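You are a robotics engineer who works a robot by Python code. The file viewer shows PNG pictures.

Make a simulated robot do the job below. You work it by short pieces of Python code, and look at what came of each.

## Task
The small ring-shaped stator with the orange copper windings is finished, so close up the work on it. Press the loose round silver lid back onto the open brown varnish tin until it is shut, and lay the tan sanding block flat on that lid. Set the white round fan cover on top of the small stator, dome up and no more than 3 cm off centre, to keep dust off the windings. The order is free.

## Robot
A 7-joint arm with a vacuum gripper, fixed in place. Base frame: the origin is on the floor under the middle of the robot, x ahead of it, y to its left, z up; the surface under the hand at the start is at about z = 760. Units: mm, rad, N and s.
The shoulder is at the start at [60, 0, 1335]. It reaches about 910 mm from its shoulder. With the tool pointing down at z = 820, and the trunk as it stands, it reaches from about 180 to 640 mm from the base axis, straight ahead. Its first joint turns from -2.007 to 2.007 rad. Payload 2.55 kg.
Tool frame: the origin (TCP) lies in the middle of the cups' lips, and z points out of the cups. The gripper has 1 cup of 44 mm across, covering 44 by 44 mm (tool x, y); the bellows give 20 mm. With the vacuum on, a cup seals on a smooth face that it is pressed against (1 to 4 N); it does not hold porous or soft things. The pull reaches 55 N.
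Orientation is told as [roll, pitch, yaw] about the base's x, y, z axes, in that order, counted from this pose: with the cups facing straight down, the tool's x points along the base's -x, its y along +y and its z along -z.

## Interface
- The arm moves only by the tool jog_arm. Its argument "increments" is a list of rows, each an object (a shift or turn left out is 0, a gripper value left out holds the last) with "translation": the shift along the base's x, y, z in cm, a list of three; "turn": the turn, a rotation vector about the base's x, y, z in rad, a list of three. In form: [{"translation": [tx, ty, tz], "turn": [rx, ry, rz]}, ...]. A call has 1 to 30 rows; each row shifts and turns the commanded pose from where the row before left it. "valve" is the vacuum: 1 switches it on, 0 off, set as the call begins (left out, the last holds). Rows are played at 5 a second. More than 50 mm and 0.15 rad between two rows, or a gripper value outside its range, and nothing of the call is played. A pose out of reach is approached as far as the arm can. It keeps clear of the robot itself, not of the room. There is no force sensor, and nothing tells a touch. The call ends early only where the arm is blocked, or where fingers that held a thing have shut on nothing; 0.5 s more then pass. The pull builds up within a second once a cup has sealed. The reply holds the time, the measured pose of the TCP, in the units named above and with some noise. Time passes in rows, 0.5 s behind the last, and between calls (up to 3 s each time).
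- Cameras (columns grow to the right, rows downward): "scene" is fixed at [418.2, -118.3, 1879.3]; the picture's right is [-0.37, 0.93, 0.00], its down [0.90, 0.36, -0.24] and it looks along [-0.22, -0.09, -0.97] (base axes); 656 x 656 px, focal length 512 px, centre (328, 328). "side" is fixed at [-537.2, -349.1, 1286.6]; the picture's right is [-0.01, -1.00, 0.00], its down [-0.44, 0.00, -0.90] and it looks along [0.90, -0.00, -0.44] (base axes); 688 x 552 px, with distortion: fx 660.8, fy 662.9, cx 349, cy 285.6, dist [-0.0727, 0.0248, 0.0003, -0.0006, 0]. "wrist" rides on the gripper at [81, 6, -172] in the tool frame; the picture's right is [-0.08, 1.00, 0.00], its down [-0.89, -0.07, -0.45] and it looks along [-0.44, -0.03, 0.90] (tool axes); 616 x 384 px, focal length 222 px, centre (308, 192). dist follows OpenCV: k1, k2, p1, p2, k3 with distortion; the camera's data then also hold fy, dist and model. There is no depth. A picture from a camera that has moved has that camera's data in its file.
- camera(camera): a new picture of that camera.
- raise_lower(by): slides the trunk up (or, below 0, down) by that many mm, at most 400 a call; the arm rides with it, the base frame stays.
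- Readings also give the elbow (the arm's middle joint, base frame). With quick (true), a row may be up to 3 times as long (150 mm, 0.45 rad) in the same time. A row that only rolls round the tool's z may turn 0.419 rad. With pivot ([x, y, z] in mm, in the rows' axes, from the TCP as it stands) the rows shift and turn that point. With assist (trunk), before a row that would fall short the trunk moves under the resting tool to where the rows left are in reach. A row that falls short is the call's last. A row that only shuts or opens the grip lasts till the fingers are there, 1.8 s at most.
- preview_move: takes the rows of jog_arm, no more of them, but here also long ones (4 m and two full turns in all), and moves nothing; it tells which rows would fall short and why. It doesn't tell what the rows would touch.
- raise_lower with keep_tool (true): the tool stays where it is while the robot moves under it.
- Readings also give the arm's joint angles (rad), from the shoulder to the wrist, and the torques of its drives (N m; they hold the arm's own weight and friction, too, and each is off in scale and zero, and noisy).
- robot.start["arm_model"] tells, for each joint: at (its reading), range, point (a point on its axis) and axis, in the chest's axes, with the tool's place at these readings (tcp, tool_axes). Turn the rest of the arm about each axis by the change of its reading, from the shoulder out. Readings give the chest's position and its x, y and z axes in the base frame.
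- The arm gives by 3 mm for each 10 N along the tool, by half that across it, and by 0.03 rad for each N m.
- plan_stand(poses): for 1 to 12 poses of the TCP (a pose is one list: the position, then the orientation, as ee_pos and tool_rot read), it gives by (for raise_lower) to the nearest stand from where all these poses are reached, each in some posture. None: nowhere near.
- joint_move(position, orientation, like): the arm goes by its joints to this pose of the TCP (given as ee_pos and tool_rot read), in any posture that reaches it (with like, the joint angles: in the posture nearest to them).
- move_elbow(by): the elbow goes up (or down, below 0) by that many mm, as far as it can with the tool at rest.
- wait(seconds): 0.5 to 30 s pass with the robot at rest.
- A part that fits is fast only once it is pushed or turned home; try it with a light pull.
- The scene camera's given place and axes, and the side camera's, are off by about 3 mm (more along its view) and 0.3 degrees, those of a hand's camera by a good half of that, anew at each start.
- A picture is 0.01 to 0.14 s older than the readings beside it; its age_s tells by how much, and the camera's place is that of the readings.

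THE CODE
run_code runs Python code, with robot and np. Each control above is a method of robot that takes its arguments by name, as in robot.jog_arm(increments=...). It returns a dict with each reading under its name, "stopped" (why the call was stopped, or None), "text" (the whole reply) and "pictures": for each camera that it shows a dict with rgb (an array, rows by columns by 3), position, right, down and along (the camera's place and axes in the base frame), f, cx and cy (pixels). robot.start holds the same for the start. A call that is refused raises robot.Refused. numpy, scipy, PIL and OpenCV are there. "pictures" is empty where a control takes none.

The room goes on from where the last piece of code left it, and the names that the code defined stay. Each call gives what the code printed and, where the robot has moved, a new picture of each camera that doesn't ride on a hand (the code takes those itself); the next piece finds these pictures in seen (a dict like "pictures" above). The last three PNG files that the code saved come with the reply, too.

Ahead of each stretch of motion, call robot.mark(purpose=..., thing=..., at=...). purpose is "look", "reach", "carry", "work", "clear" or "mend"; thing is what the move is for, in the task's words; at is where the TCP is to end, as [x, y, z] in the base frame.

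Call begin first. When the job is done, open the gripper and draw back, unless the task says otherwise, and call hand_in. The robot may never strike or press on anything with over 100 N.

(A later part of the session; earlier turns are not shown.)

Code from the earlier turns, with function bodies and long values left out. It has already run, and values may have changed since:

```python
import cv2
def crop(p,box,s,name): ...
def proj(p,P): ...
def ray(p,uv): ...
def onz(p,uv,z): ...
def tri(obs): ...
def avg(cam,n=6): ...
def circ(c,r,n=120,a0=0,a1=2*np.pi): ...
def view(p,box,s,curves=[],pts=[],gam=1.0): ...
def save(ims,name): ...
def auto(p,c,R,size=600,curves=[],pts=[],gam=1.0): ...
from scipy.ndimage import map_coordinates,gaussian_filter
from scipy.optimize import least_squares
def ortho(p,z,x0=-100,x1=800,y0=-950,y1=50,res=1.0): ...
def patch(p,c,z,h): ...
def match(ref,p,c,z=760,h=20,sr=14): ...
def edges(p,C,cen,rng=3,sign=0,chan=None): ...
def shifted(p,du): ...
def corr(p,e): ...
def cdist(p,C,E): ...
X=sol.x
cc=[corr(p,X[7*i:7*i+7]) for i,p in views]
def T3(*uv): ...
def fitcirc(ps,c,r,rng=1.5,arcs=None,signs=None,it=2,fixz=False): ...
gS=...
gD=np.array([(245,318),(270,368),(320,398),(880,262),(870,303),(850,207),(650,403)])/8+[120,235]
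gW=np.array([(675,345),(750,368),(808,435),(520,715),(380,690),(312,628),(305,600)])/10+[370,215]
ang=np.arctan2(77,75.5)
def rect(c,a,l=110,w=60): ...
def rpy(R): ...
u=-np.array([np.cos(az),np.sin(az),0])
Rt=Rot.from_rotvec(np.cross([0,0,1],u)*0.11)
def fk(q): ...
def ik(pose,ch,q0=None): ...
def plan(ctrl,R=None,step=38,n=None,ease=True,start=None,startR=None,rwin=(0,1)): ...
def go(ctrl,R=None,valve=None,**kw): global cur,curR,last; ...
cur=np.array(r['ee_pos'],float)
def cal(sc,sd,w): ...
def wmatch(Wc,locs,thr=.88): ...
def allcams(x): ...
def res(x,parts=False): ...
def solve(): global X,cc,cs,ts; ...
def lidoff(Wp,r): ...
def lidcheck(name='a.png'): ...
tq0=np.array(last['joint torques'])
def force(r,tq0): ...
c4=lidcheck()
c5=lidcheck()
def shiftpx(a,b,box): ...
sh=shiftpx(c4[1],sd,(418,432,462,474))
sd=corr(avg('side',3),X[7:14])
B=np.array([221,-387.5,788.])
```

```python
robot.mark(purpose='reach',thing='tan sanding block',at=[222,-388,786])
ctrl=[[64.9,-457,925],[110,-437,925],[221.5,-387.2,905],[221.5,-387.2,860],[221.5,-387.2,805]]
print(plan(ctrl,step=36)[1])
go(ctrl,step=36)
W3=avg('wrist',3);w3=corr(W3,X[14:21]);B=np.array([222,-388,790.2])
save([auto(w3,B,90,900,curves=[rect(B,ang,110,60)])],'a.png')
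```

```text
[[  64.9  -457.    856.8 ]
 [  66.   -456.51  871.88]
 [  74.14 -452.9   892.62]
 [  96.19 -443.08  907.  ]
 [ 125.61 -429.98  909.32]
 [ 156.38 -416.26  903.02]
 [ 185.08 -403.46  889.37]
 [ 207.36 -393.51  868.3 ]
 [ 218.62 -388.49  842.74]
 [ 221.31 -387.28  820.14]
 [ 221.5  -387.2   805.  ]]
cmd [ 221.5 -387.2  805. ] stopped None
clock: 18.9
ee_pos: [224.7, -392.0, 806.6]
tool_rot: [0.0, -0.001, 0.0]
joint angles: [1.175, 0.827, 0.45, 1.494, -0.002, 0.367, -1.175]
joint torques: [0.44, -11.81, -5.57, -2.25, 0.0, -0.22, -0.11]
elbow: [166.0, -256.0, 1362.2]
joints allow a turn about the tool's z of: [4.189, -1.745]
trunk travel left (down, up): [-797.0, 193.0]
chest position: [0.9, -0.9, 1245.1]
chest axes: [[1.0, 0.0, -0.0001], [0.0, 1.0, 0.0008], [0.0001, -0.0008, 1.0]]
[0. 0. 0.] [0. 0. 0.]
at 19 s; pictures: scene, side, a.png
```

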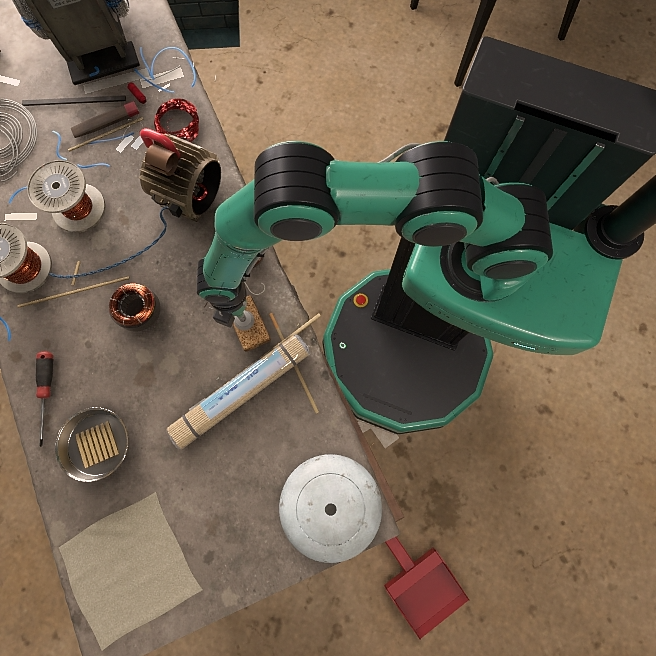

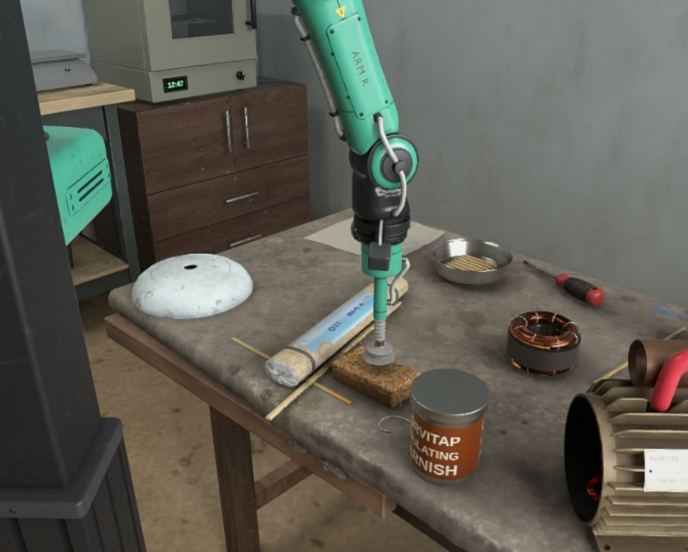

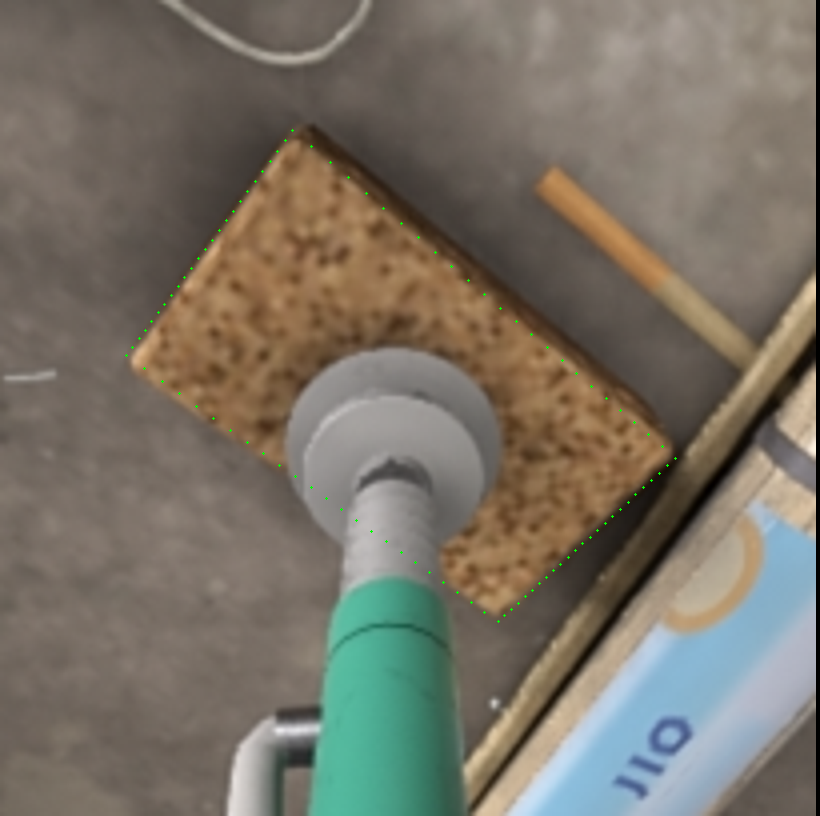

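```python
go([[221,-386.7,799],[221,-386.7,787]],n=4)
if np.linalg.norm(np.array(last['ee_pos'][:2])-B[:2])<5:
    go([cur+[0,0,-1]],valve=1,n=2)
W3=avg('wrist',3);w3=corr(W3,X[14:21]);t3=np.array(last['ee_pos'])
save([auto(w3,B,90,900,curves=[rect(B,ang,110,60)])],'a.png')
```

```text
cmd [ 221.  -386.7  787. ] stopped None
clock: 20.8
ee_pos: [221.8, -387.6, 786.9]
tool_rot: [-0.002, -0.001, 0.0]
joint angles: [1.175, 0.871, 0.464, 1.471, -0.002, 0.333, -1.173]
joint torques: [0.85, -10.94, -4.95, -2.09, -0.09, -0.08, -0.09]
elbow: [167.5, -257.4, 1348.9]
joints allow a turn about the tool's z of: [4.189, -1.745]
trunk travel left (down, up): [-797.0, 193.0]
chest position: [0.8, -0.7, 1245.1]
chest axes: [[1.0, 0.0, 0.0], [0.0, 1.0, 0.0007], [0.0, -0.0007, 1.0]]
cmd [ 221.  -386.7  786. ] stopped None
clock: 22.6
ee_pos: [220.8, -387.9, 787.5]
tool_rot: [-0.003, -0.001, -0.001]
joint angles: [1.175, 0.883, 0.459, 1.457, -0.005, 0.342, -1.169]
joint torques: [0.42, 7.35, 5.88, 2.8, -0.1, -0.2, -0.06]
elbow: [170.0, -262.1, 1341.5]
joints allow a turn about the tool's z of: [4.189, -1.745]
trunk travel left (down, up): [-797.0, 193.0]
chest position: [-1.3, 2.5, 1243.9]
chest axes: [[1.0, 0.0, 0.0015], [0.0, 1.0, -0.0022], [-0.0015, 0.0022, 1.0]]
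[0. 0. 0.] [0. 0. 0.]
at 23 s; pictures: scene, side, a.png
```

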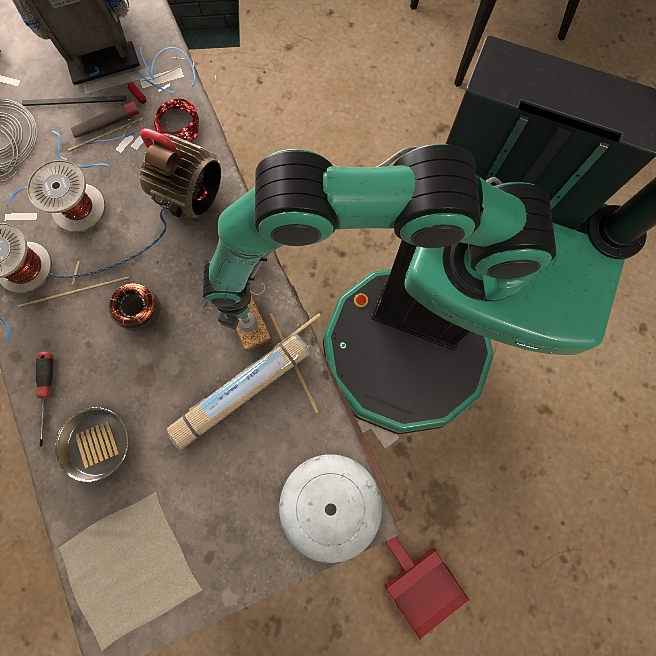

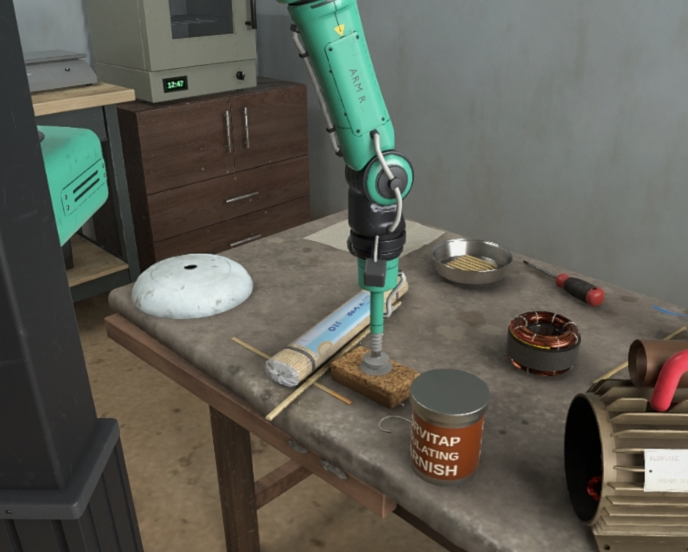

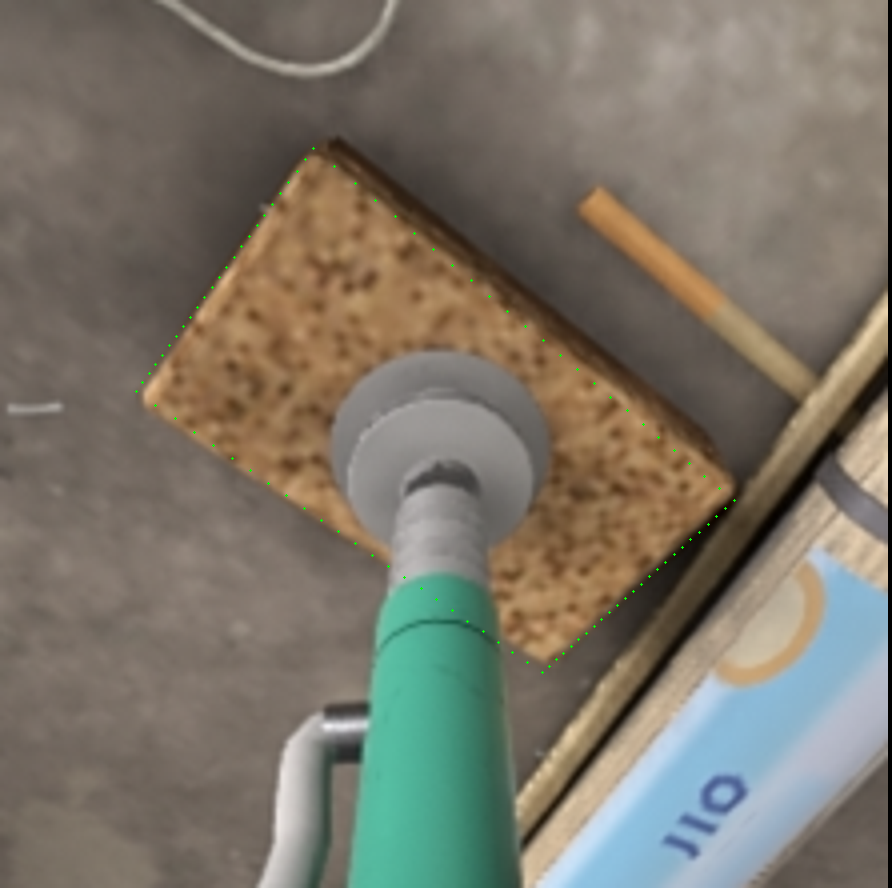

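```python
robot.mark(purpose='carry',thing='tan sanding block',at=[64,-462,888])
ctrl=[[220,-387.5,890],[205,-395,960],[80,-455,950],[63.3,-462.3,905]]
print(plan(ctrl,step=36)[1])
go(ctrl,step=36)
def trio(n=3):return [corr(avg('scene',n),X[:7]),corr(avg('side',n),X[7:14]),corr(avg('wrist',n),X[14:21])]
c6=trio();t=np.array(last['ee_pos']);tq0=np.array(last['joint torques'])
save([auto(p,t-[0,0,30],90,650,curves=[rect(t+[0.5,0,3.5],ang),circ([64.3,-462.3,861.5],43.7)]) for p in c6],'a.png')
```

```text
[[ 221.   -386.7   786.  ]
 [ 220.73 -386.87  800.56]
 [ 219.67 -387.46  822.13]
 [ 216.45 -389.09  848.95]
 [ 208.57 -392.97  878.61]
 [ 192.64 -400.72  906.66]
 [ 167.93 -412.63  926.59]
 [ 139.07 -426.48  935.38]
 [ 111.18 -439.8   934.94]
 [  87.62 -450.98  927.92]
 [  71.03 -458.77  916.68]
 [  63.3  -462.3   905.  ]]
cmd [  63.3 -462.3  905. ] stopped None
clock: 25.2
ee_pos: [63.2, -463.3, 906.2]
tool_rot: [-0.003, -0.002, -0.001]
joint angles: [1.562, 0.682, 0.358, 1.485, 0.0, 0.614, -1.564]
joint torques: [0.05, 8.19, 7.89, 4.59, -0.23, -0.31, 0.01]
elbow: [62.4, -254.3, 1416.2]
joints allow a turn about the tool's z of: [4.538, -1.396]
trunk travel left (down, up): [-797.0, 193.0]
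chest position: [-0.9, 2.7, 1243.9]
chest axes: [[1.0, 0.0, 0.0011], [0.0, 1.0, -0.0024], [-0.0011, 0.0024, 1.0]]
[0. 0. 0.] [0. 0. 0.]
at 25 s; pictures: scene, side, a.png
```

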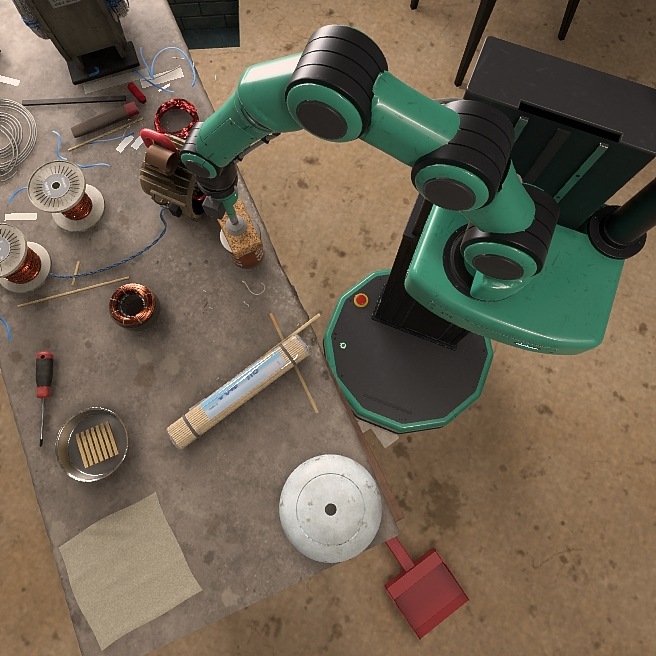

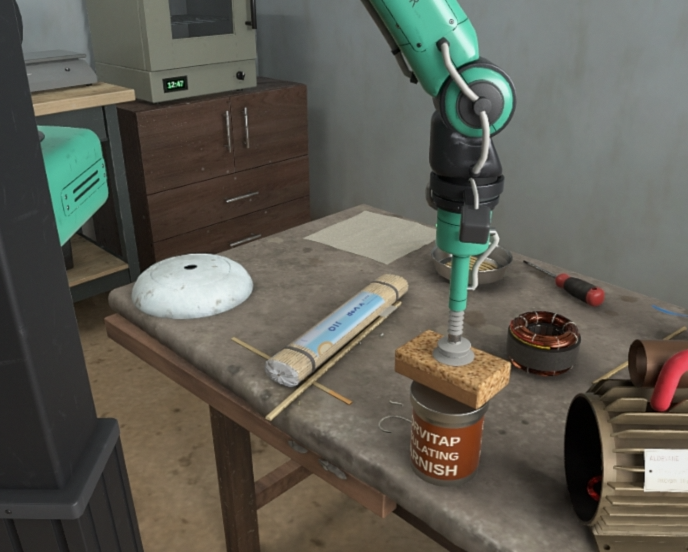

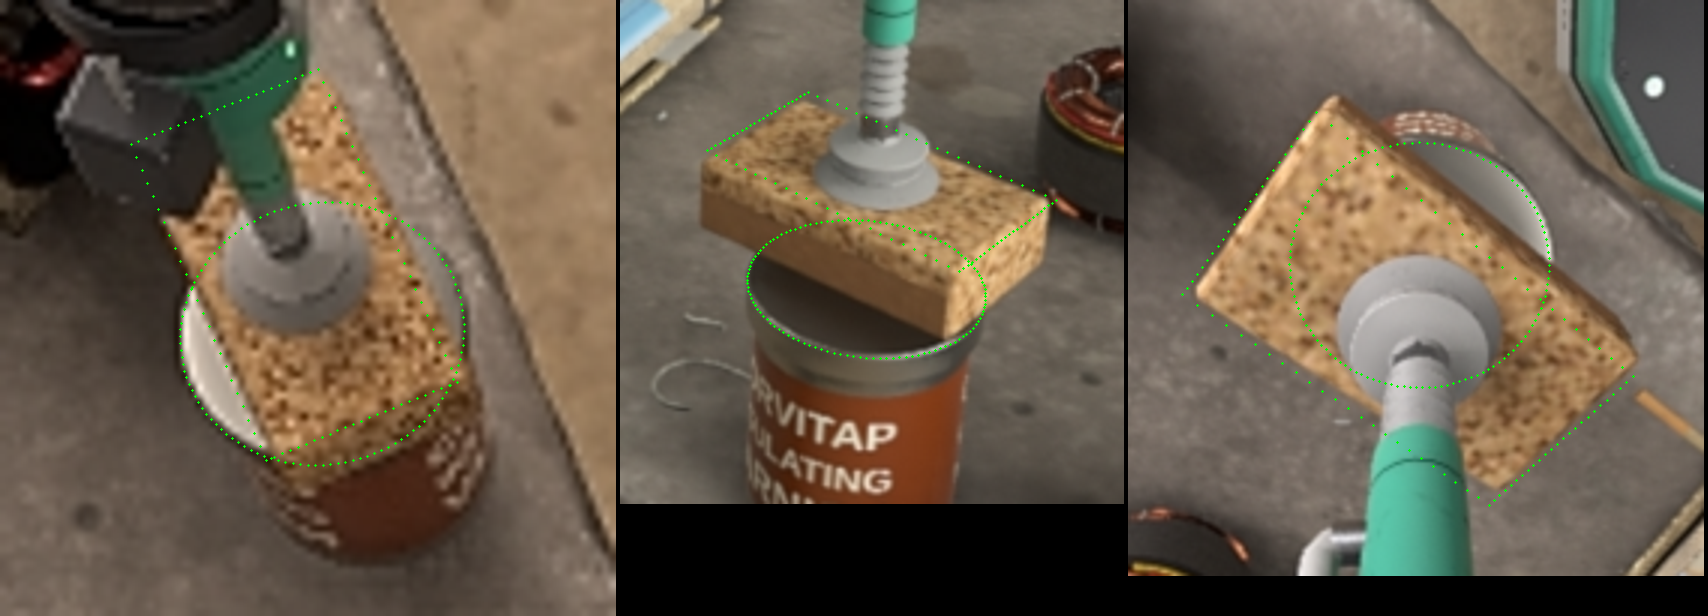

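```python
go([[65.8,-463.3,899],[65.8,-463.3,886]],n=4)
F=force(last,tq0);print('F',F)
c7=trio(2);print(shiftpx(c6[1],c7[1],(418,432,462,474)))
t=np.array(last['ee_pos'])
save([auto(p,t-[0,0,30],90,650,curves=[rect(np.array([64.3,-462.3,892]),ang)]) for p in c7],'a.png')
if F[2]>1.5:
    robot.mark(purpose='clear',thing='tan sanding block',at=[66,-463,930])
    go([cur+[0,0,0.5]],valve=0,n=2)
s=least_squares(lambda x:np.concatenate([cdist(p,circ(x[:3],x[3]),E) for p,E in zip(cc,(gS,gD,gW))]),[516,-74,800,67]);G=s.x;print('groove',G)
print('hole',T3((265+526/8,440+556/8),(120+565/8,235+256/8),(426.7,270.4)))
ST=np.array([280.5,-631.3,825.])
save([auto(p,[280,-630,805],80,450,curves=[circ(ST,38,60),circ(ST-[0,0,15],51,60),circ(ST-[0,0,50],51,60)],gam=.6) for p in (cs[0],cs[1],cs[3],cs[4])],'b.png')
```

```text
cmd [  65.8 -463.3  886. ] stopped None
clock: 26.2
ee_pos: [67.5, -463.8, 889.2]
tool_rot: [-0.001, -0.003, 0.0]
joint angles: [1.557, 0.726, 0.363, 1.456, 0.007, 0.6, -1.562]
joint torques: [1.02, 10.66, 8.51, 5.22, -0.16, -0.47, -0.09]
elbow: [63.4, -257.9, 1401.8]
joints allow a turn about the tool's z of: [4.538, -1.396]
trunk travel left (down, up): [-797.0, 193.0]
chest position: [-1.2, 3.4, 1244.8]
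chest axes: [[1.0, 0.0, 0.0011], [0.0, 1.0, -0.0029], [-0.0011, 0.0029, 1.0]]
F [1.81 1.38 5.39]
[0. 0. 0.] [0. 0. 0.]
(np.float64(0.0), np.float64(0.0), np.float32(0.9995928))
cmd [  65.8 -463.3  886.5] stopped None
clock: 27.2
ee_pos: [67.9, -465.3, 886.5]
tool_rot: [-0.003, 0.001, -0.002]
joint angles: [1.553, 0.721, 0.368, 1.466, -0.005, 0.585, -1.55]
joint torques: [0.04, -10.44, -5.39, -2.66, -0.1, 0.0, 0.04]
elbow: [64.5, -259.7, 1404.9]
joints allow a turn about the tool's z of: [4.538, -1.396]
trunk travel left (down, up): [-797.0, 193.0]
chest position: [-1.0, -1.7, 1245.2]
chest axes: [[1.0, 0.0, 0.0007], [0.0, 1.0, 0.0008], [-0.0007, -0.0008, 1.0]]
groove [518.55 -72.64 799.15  68.93]
hole (array([518.83, -73.06, 805.44]), [array([-0.13, -0.05]), array([-0.04,  0.15]), array([0.08, 0.11])])
at 27 s; pictures: scene, side, a.png, b.png
```

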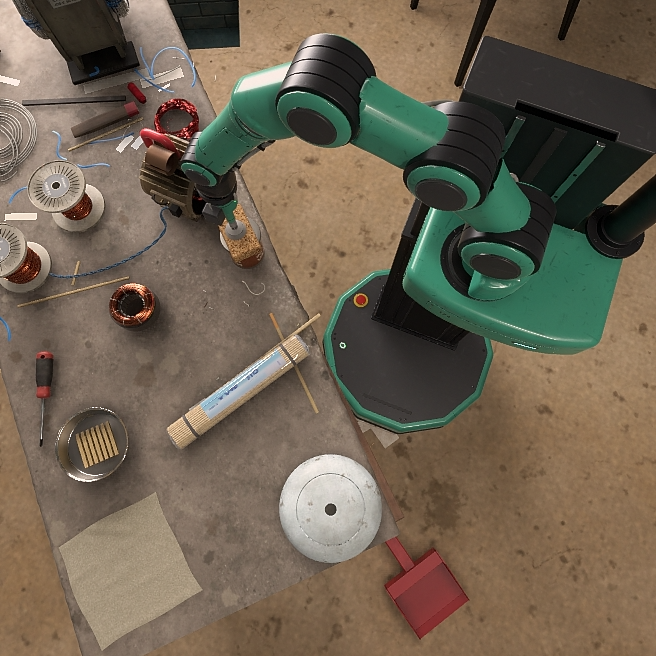

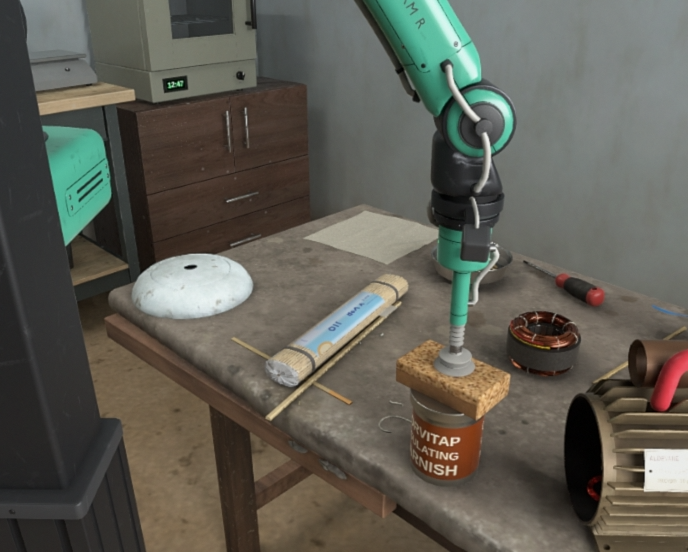

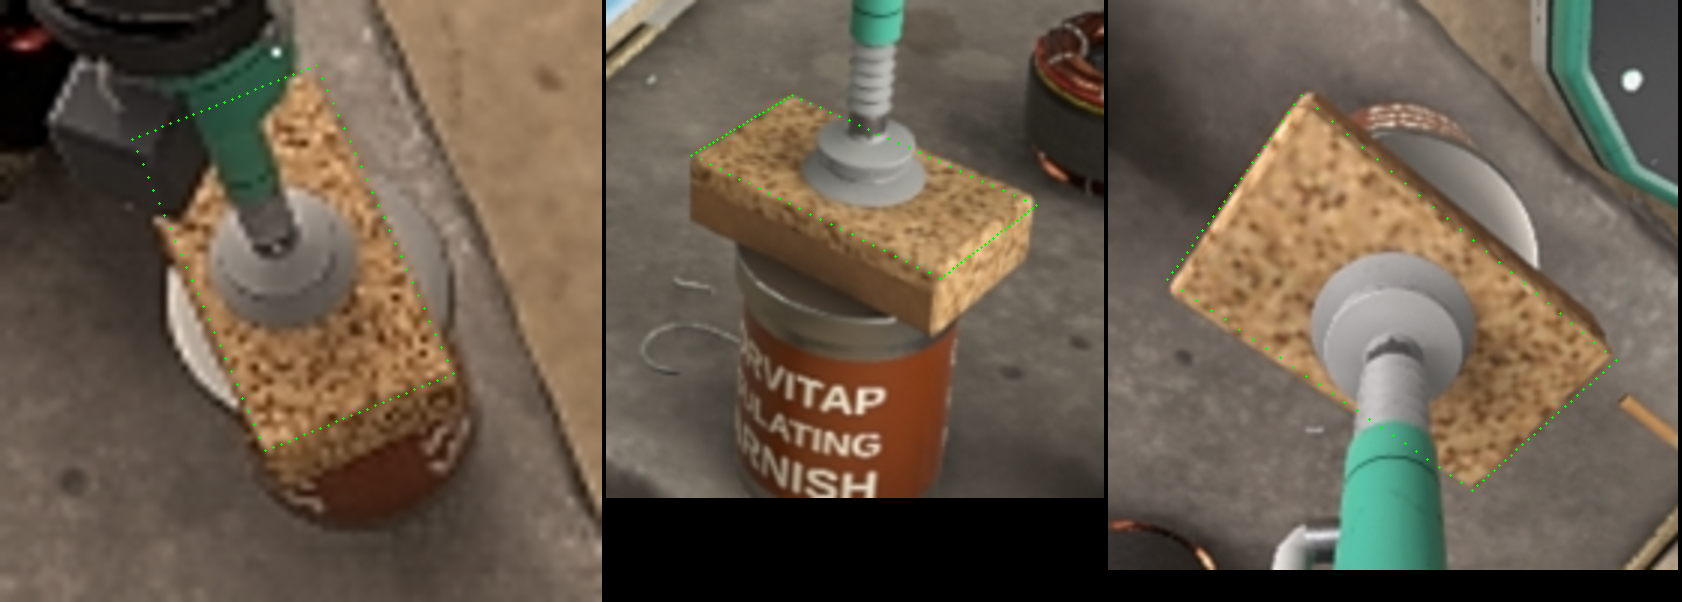

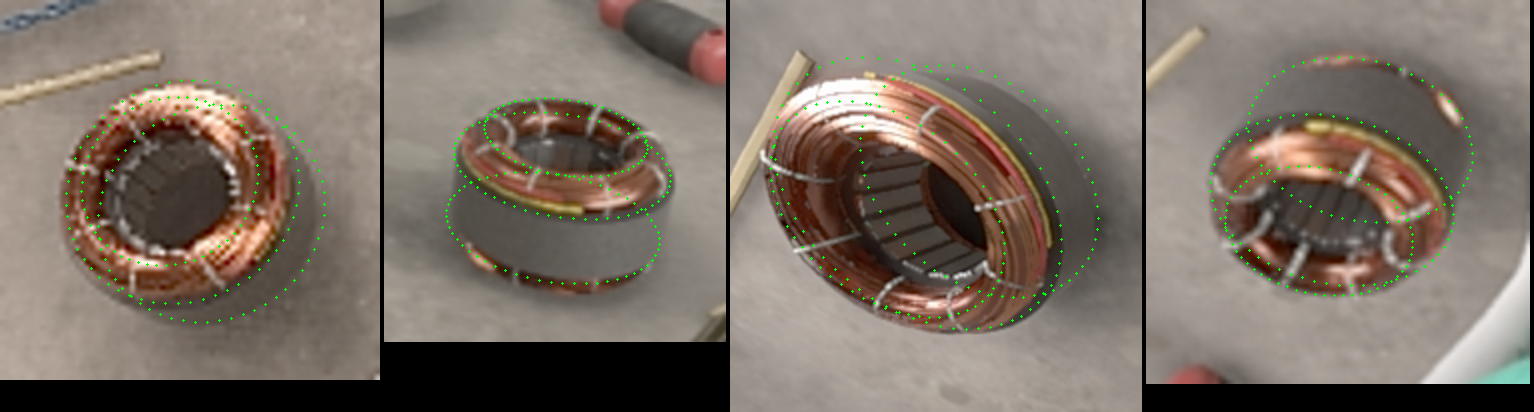

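```python
ST=np.array([281.5,-632,825.]);CV=np.array([518.7,-73,803.6]);nrm=Rt.apply([0,0,1]);GP=CV+39*u
ctrl=[[66,-463,985],[90,-455,960],[400,-340,950],GP+[-20,-10,130],GP+22*nrm]
rows,Pp=plan(ctrl,Rt,step=44,rwin=(.1,.9));print(Pp,GP)
pv=robot.preview_move(increments=rows);print(pv['text'])
if 'every row' in pv['text']:
    robot.mark(purpose='reach',thing='white round fan cover',at=[float(a) for a in GP])
    go(ctrl,Rt,step=44,rwin=(.1,.9))
    c8=trio()
    save([auto(p,CV,125,650,curves=[circ(G[:3],G[3]),circ([518.8,-73,805.4],11.5,30),circ(GP,22,40)]) for p in c8],'a.png')
```

```text
[[  65.8  -463.3   886.5 ]
 [  66.26 -463.1   902.72]
 [  70.13 -461.57  923.66]
 [  85.73 -454.74  942.72]
 [ 111.42 -441.94  951.7 ]
 [ 140.74 -425.54  954.96]
 [ 172.   -406.15  955.46]
 [ 204.43 -384.04  954.31]
 [ 237.37 -359.43  952.  ]
 [ 270.24 -332.6   948.76]
 [ 302.47 -303.85  944.68]
 [ 333.54 -273.59  939.78]
 [ 362.96 -242.24  934.02]
 [ 390.32 -210.35  927.31]
 [ 415.24 -178.5   919.53]
 [ 437.43 -147.39  910.51]
 [ 456.66 -117.83  900.04]
 [ 472.77  -90.75  887.89]
 [ 485.67  -67.37  873.8 ]
 [ 495.27  -49.25  857.75]
 [ 501.61  -38.06  840.69]
 [ 505.07  -33.89  825.47]] [505.87 -36.17 803.6 ]
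every row is in reach
cmd [505.07 -33.89 825.47] stopped None
clock: 32.0
ee_pos: [507.5, -33.4, 822.4]
tool_rot: [-0.101, -0.035, 0.008]
joint angles: [0.017, 0.799, 0.459, 1.457, -0.257, 0.401, 0.215]
joint torques: [0.6, -11.14, -5.64, -3.04, -0.14, -0.17, -0.01]
elbow: [331.4, -3.7, 1367.6]
joints allow a turn about the tool's z of: [2.793, -3.142]
trunk travel left (down, up): [-797.0, 193.0]
chest position: [1.6, 1.6, 1242.9]
chest axes: [[1.0, 0.0, -0.0011], [0.0, 1.0, -0.001], [0.0011, 0.001, 1.0]]
[0. 0. 0.] [0. 0. 0.]
at 32 s; pictures: scene, side, a.png
```

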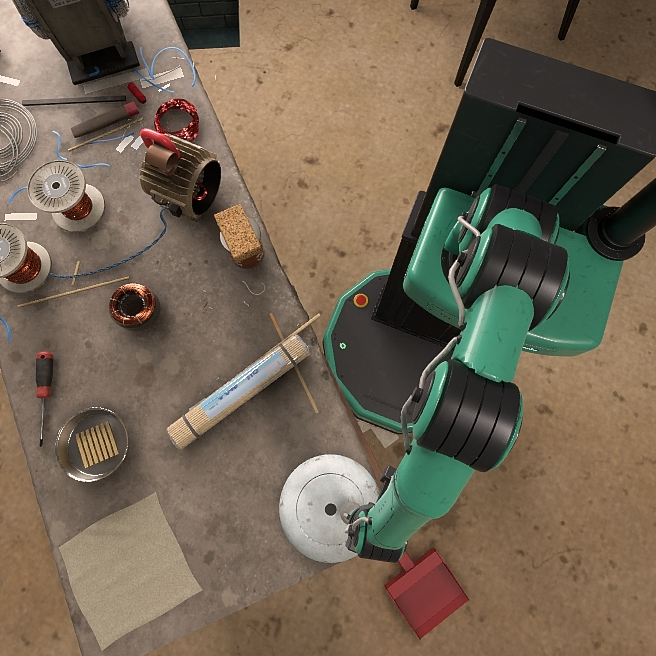

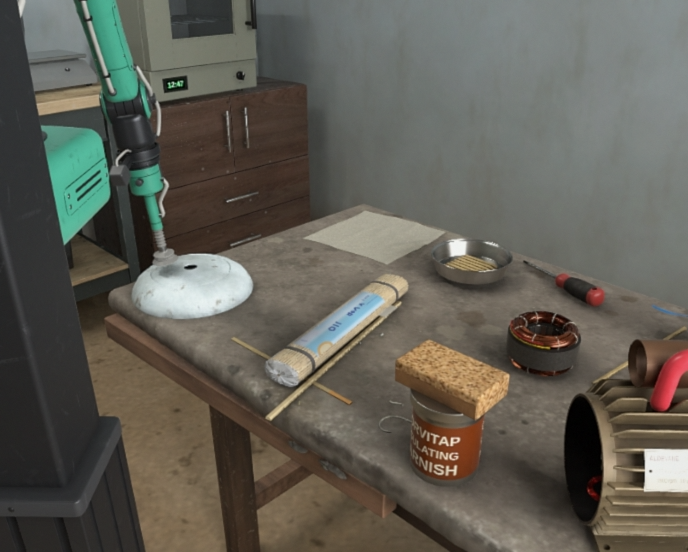

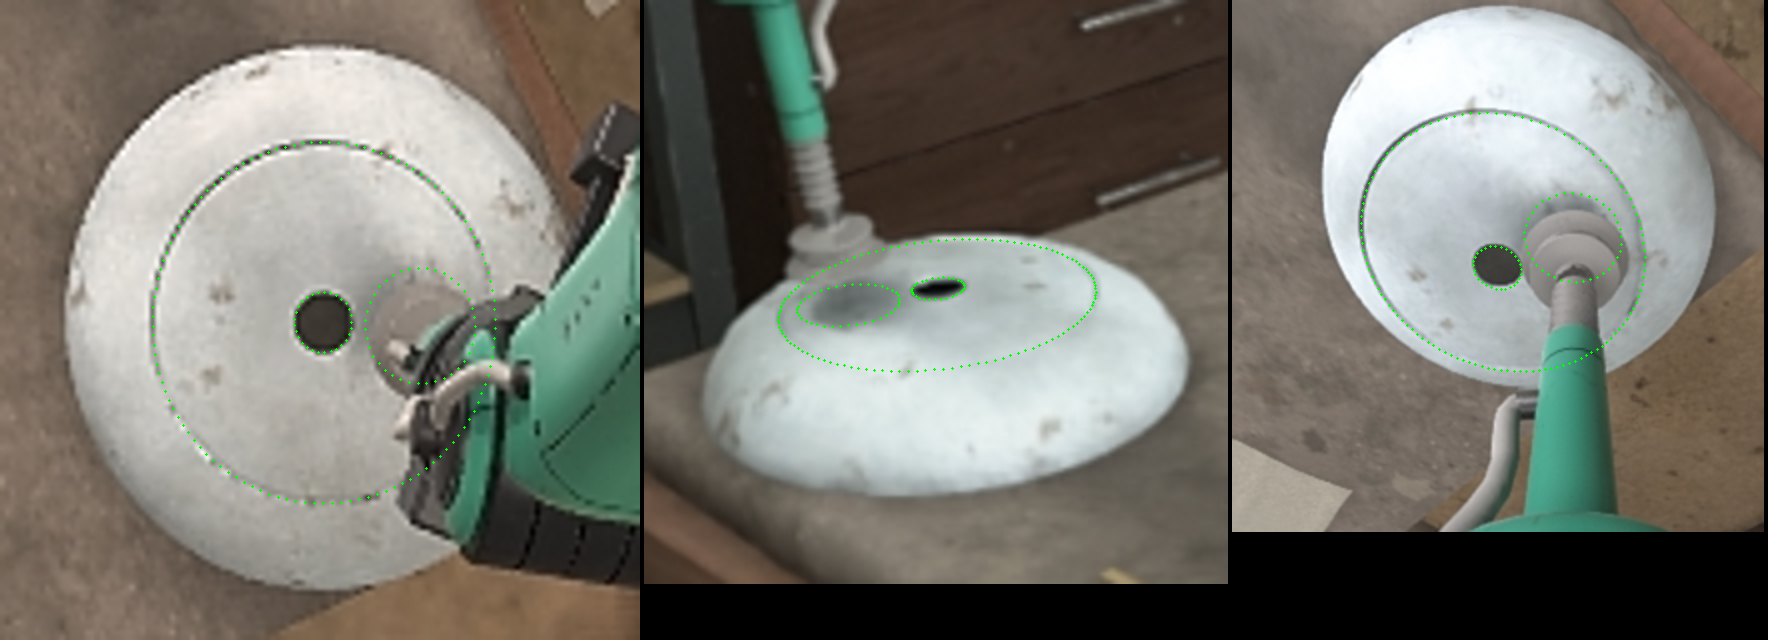

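```python
tqf=np.array(last['joint torques'])
go([GP+[-.8,0,0]-3.5*nrm],n=4);print('F',force(last,tqf))
go([cur-1*nrm],valve=1,n=2);print('F',force(last,tqf))
c9=trio();t9=np.array(last['ee_pos'])
save([auto(p,CV,125,650,curves=[circ(G[:3],G[3]),circ([518.8,-73,805.4],11.5,30)]) for p in c9],'a.png')
PL=ST+39*u
ctrl=[cur+[0,0,110],cur+[-5,-30,110],[450,-400,905],PL+[15,25,95],PL+[0,0,70]]
rows,Pp=plan(ctrl,step=36);print(Pp,len(rows));print(robot.preview_move(increments=rows+[{'translation':[0,0,-7.5]}])['text'])
```

```text
cmd [505.19 -36.53 800.12] stopped None
clock: 33.6
ee_pos: [505.6, -37.9, 800.5]
tool_rot: [-0.101, -0.035, 0.008]
joint angles: [0.023, 0.855, 0.471, 1.421, -0.278, 0.368, 0.229]
joint torques: [0.76, -11.78, -5.35, -2.12, -0.11, -0.11, 0.0]
elbow: [337.1, -7.1, 1350.7]
joints allow a turn about the tool's z of: [2.793, -3.316]
trunk travel left (down, up): [-797.0, 193.0]
chest position: [1.8, 1.6, 1242.9]
chest axes: [[1.0, 0.0, -0.0012], [0.0, 1.0, -0.001], [0.0012, 0.001, 1.0]]
F [ 2.16 -0.01 -3.16]
cmd [505.23 -36.64 799.13] stopped None
clock: 35.2
ee_pos: [504.8, -36.9, 800.4]
tool_rot: [-0.1, -0.035, -0.005]
joint angles: [0.026, 0.869, 0.466, 1.407, -0.269, 0.377, 0.23]
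joint torques: [1.58, 0.86, 3.46, 2.43, -0.15, 0.14, -0.04]
elbow: [341.0, -6.6, 1347.1]
joints allow a turn about the tool's z of: [2.793, -3.142]
trunk travel left (down, up): [-797.0, 193.0]
chest position: [-1.5, 2.0, 1245.1]
chest axes: [[1.0, 0.0, 0.001], [0.0, 1.0, -0.0015], [-0.001, 0.0015, 1.0]]
F [ 1.87  1.98 25.17]
[0. 0. 0.] [0. 0. 0.]
[[ 505.23  -36.64  799.13]
 [ 505.2   -36.85  811.77]
 [ 504.97  -38.19  827.91]
 [ 504.14  -42.99  846.71]
 [ 501.85  -55.24  865.13]
 [ 497.63  -75.6   878.88]
 [ 491.89 -100.74  887.92]
 [ 484.92 -128.61  894.01]
 [ 476.85 -158.32  898.28]
 [ 467.77 -189.34  901.38]
 [ 457.7  -221.28  903.66]
 [ 446.73 -253.77  905.37]
 [ 434.9  -286.47  906.65]
 [ 422.29 -319.06  907.6 ]
 [ 409.01 -351.22  908.3 ]
 [ 395.16 -382.63  908.78]
 [ 380.87 -413.    909.05]
 [ 366.3  -442.02  909.13]
 [ 351.62 -469.42  908.98]
 [ 337.05 -494.93  908.6 ]
 [ 322.8  -518.28  907.92]
 [ 309.17 -539.26  906.88]
 [ 296.46 -557.64  905.37]
 [ 285.03 -573.25  903.23]
 [ 275.41 -585.9   900.11]
 [ 268.67 -595.17  895.  ]] 25
every row is in reach
at 35 s; pictures: scene, side, a.png
```

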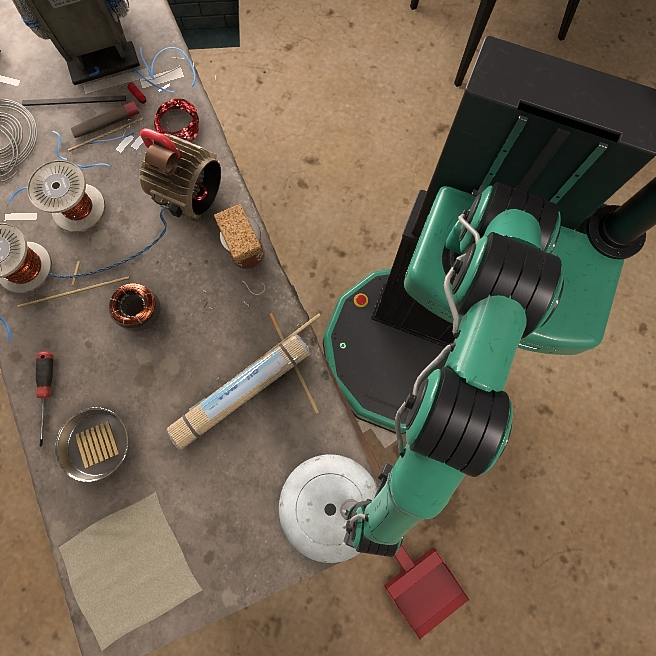

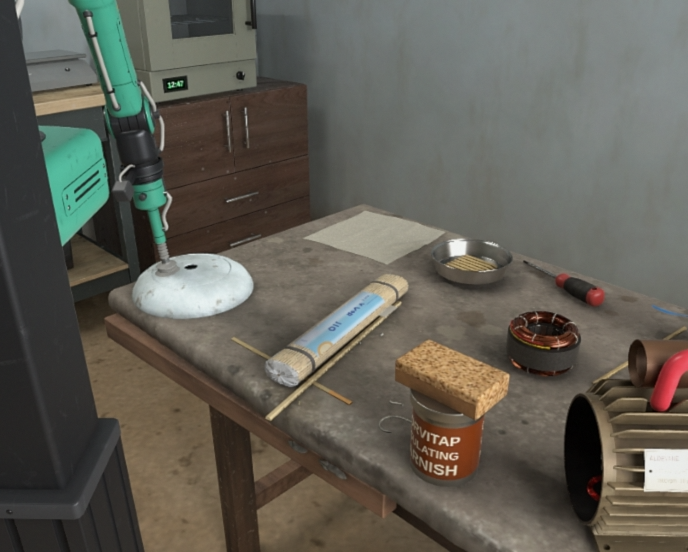

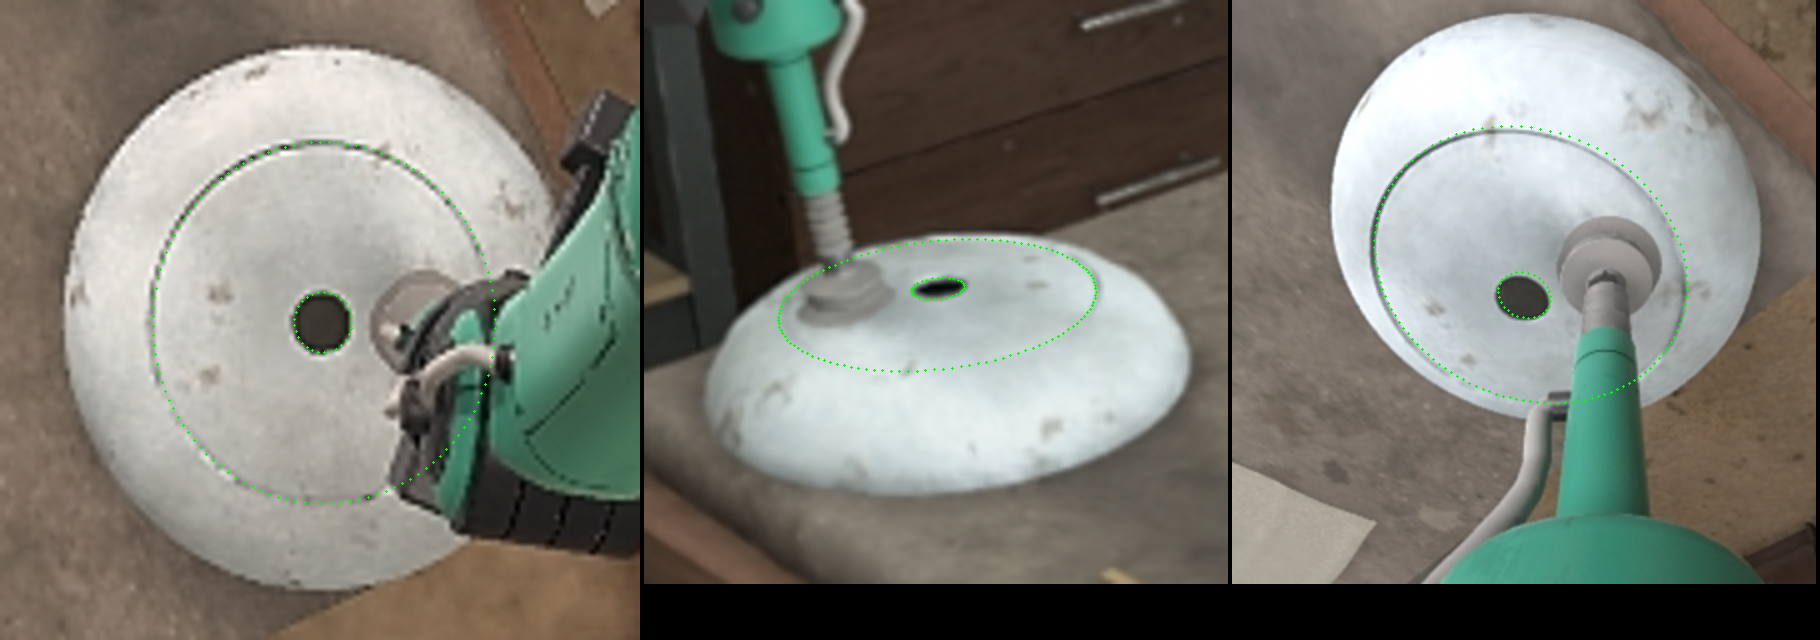

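```python
robot.mark(purpose='carry',thing='white round fan cover',at=[float(a) for a in PL])
go([cur+[0,0,50],cur+[-5,-25,75]],n=6)
c10=trio();t=np.array(last['ee_pos']);d=t-t9
save([auto(p,CV+d,135,650,curves=[circ(G[:3]+d,G[3]),circ([518.8,-73.8,805.4]+d,11.5,30),circ([518.8,-73.8,760]+d,106.5)]) for p in c10],'a.png')
```

```text
cmd [500.23 -61.64 874.13] stopped None
clock: 37.3
ee_pos: [499.6, -62.2, 877.5]
tool_rot: [-0.104, -0.037, 0.004]
joint angles: [0.084, 0.656, 0.44, 1.552, -0.227, 0.459, 0.117]
joint torques: [1.96, 1.74, 2.88, 2.93, 0.0, 0.3, -0.11]
elbow: [311.1, -21.0, 1410.6]
joints allow a turn about the tool's z of: [2.793, -3.142]
trunk travel left (down, up): [-797.0, 193.0]
chest position: [-1.4, 2.2, 1245.1]
chest axes: [[1.0, 0.0, 0.0009], [0.0, 1.0, -0.0017], [-0.0009, 0.0017, 1.0]]
[0. 0. 0.] [0. 0. 0.]
at 37 s; pictures: scene, side, a.png
```

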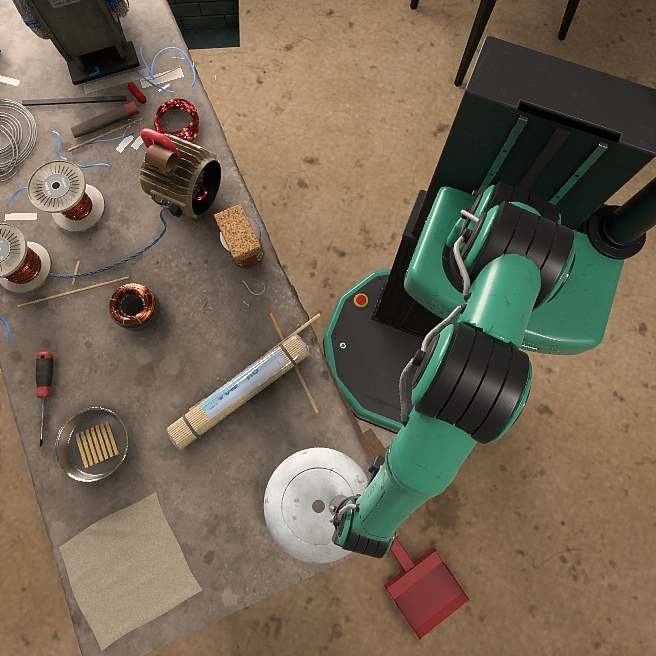

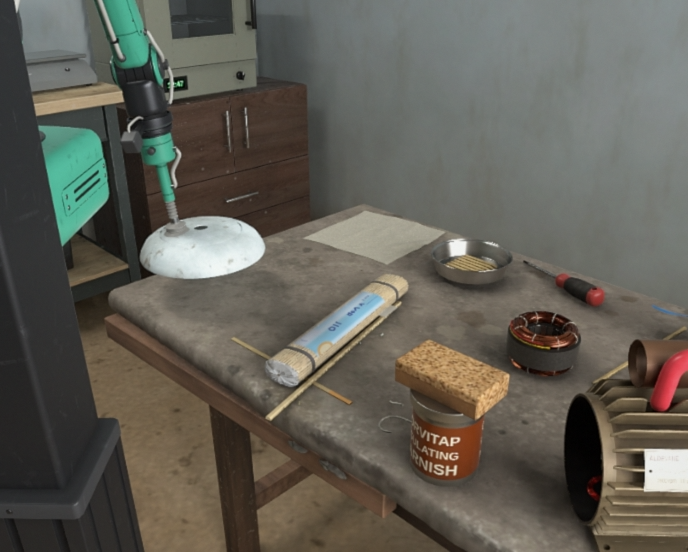

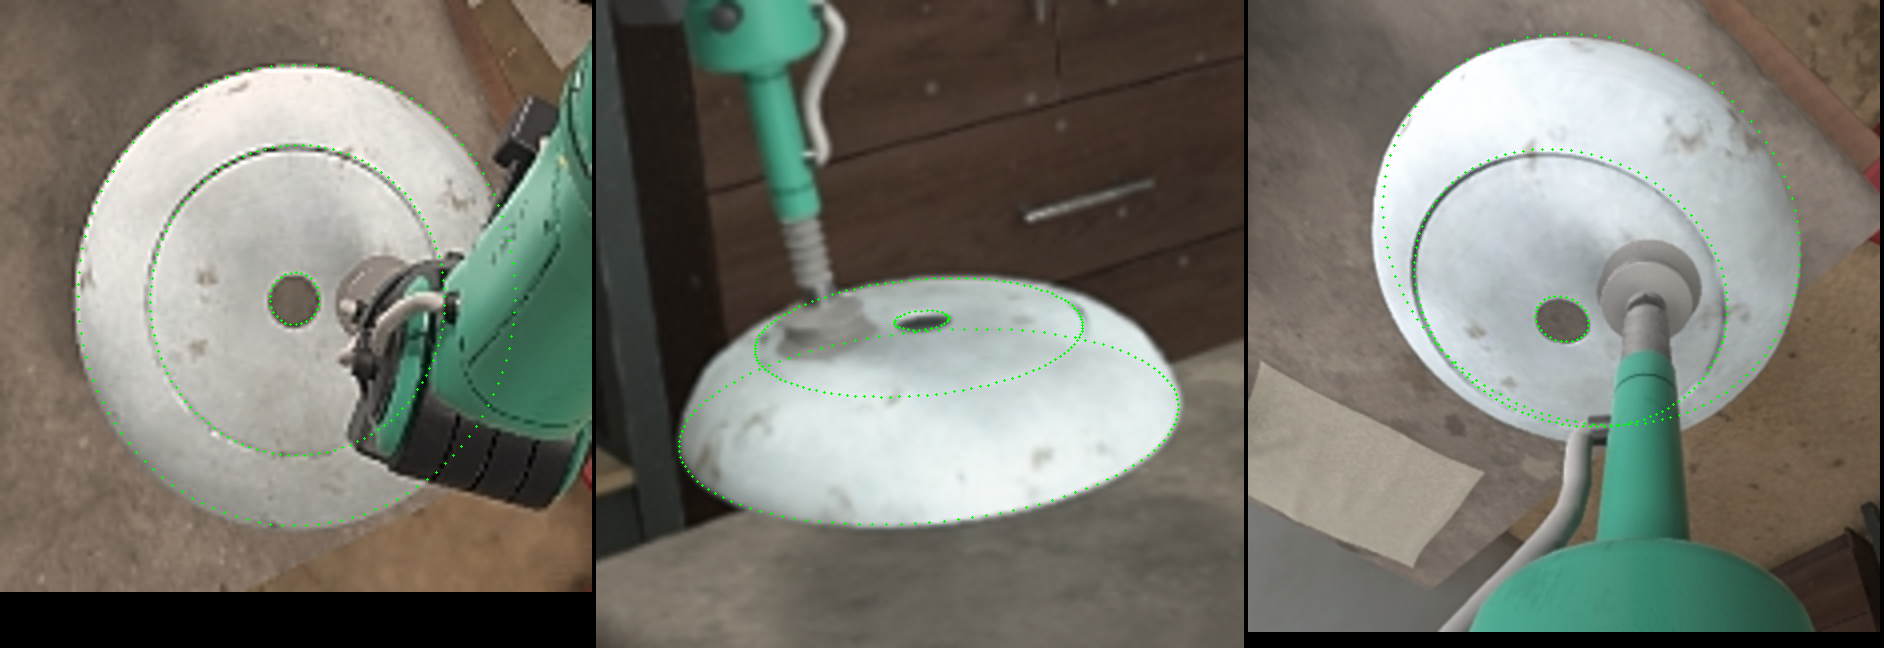

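```python
PL=np.array([267.3,-595,825.])
ctrl=[cur+[-15,-70,50],[440,-400,900],PL+[8,15,85],PL+[0,0,100],PL+[0,0,38]]
rows,Pp=plan(ctrl,step=36);print(Pp,len(rows));pv=robot.preview_move(increments=rows);print(pv['text'])
if 'every row' in pv['text']:
    go(ctrl,step=36)
    def covercheck():
        c=trio();t=np.array(last['ee_pos']);d=t-t9
        save([auto(p,CV+d-[0,0,20],135,650,curves=[circ(G[:3]+d,G[3]),circ([518.8,-73.8,805.4]+d,11.5,30),circ([518.8,-73.8,760]+d,106.5)]) for p in c],'a.png')
        print('cover centre',[518.8,-73.8,805.4]+d);return c
    c11=covercheck();tq0=np.array(last['joint torques'])
```

```text
[[ 500.23  -61.64  874.13]
 [ 497.96  -72.54  880.38]
 [ 494.78  -87.76  886.24]
 [ 490.59 -106.75  891.27]
 [ 485.32 -128.97  895.42]
 [ 478.89 -153.88  898.76]
 [ 471.25 -181.03  901.38]
 [ 462.39 -209.98  903.42]
 [ 452.32 -240.29  904.97]
 [ 441.08 -271.57  906.14]
 [ 428.74 -303.44  907.01]
 [ 415.42 -335.49  907.66]
 [ 401.23 -367.39  908.15]
 [ 386.33 -398.75  908.52]
 [ 370.92 -429.25  908.77]
 [ 355.2  -458.56  908.9 ]
 [ 339.39 -486.37  908.84]
 [ 323.75 -512.36  908.48]
 [ 308.57 -536.26  907.56]
 [ 294.17 -557.75  905.59]
 [ 281.03 -576.36  901.31]
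 [ 270.93 -590.04  891.19]
 [ 267.61 -594.54  875.77]
 [ 267.3  -595.    863.  ]] 23
every row is in reach
cmd [ 267.3 -595.   863. ] stopped None
clock: 42.4
ee_pos: [267.1, -595.2, 866.7]
tool_rot: [-0.104, -0.037, 0.004]
joint angles: [1.236, 1.344, 0.066, 0.703, 0.0, 0.918, -1.237]
joint torques: [1.22, 2.09, 3.19, 2.52, -0.42, 0.11, 0.0]
elbow: [162.4, -298.2, 1271.6]
joints allow a turn about the tool's z of: [4.189, -1.745]
trunk travel left (down, up): [-797.0, 193.0]
chest position: [-1.4, 2.3, 1245.1]
chest axes: [[1.0, 0.0, 0.001], [0.0, 1.0, -0.0018], [-0.001, 0.0018, 1.0]]
[0. 0. 0.] [0. 0. 0.]
cover centre [ 281.1 -632.1  871.7]
at 42 s; pictures: scene, side, a.png
```

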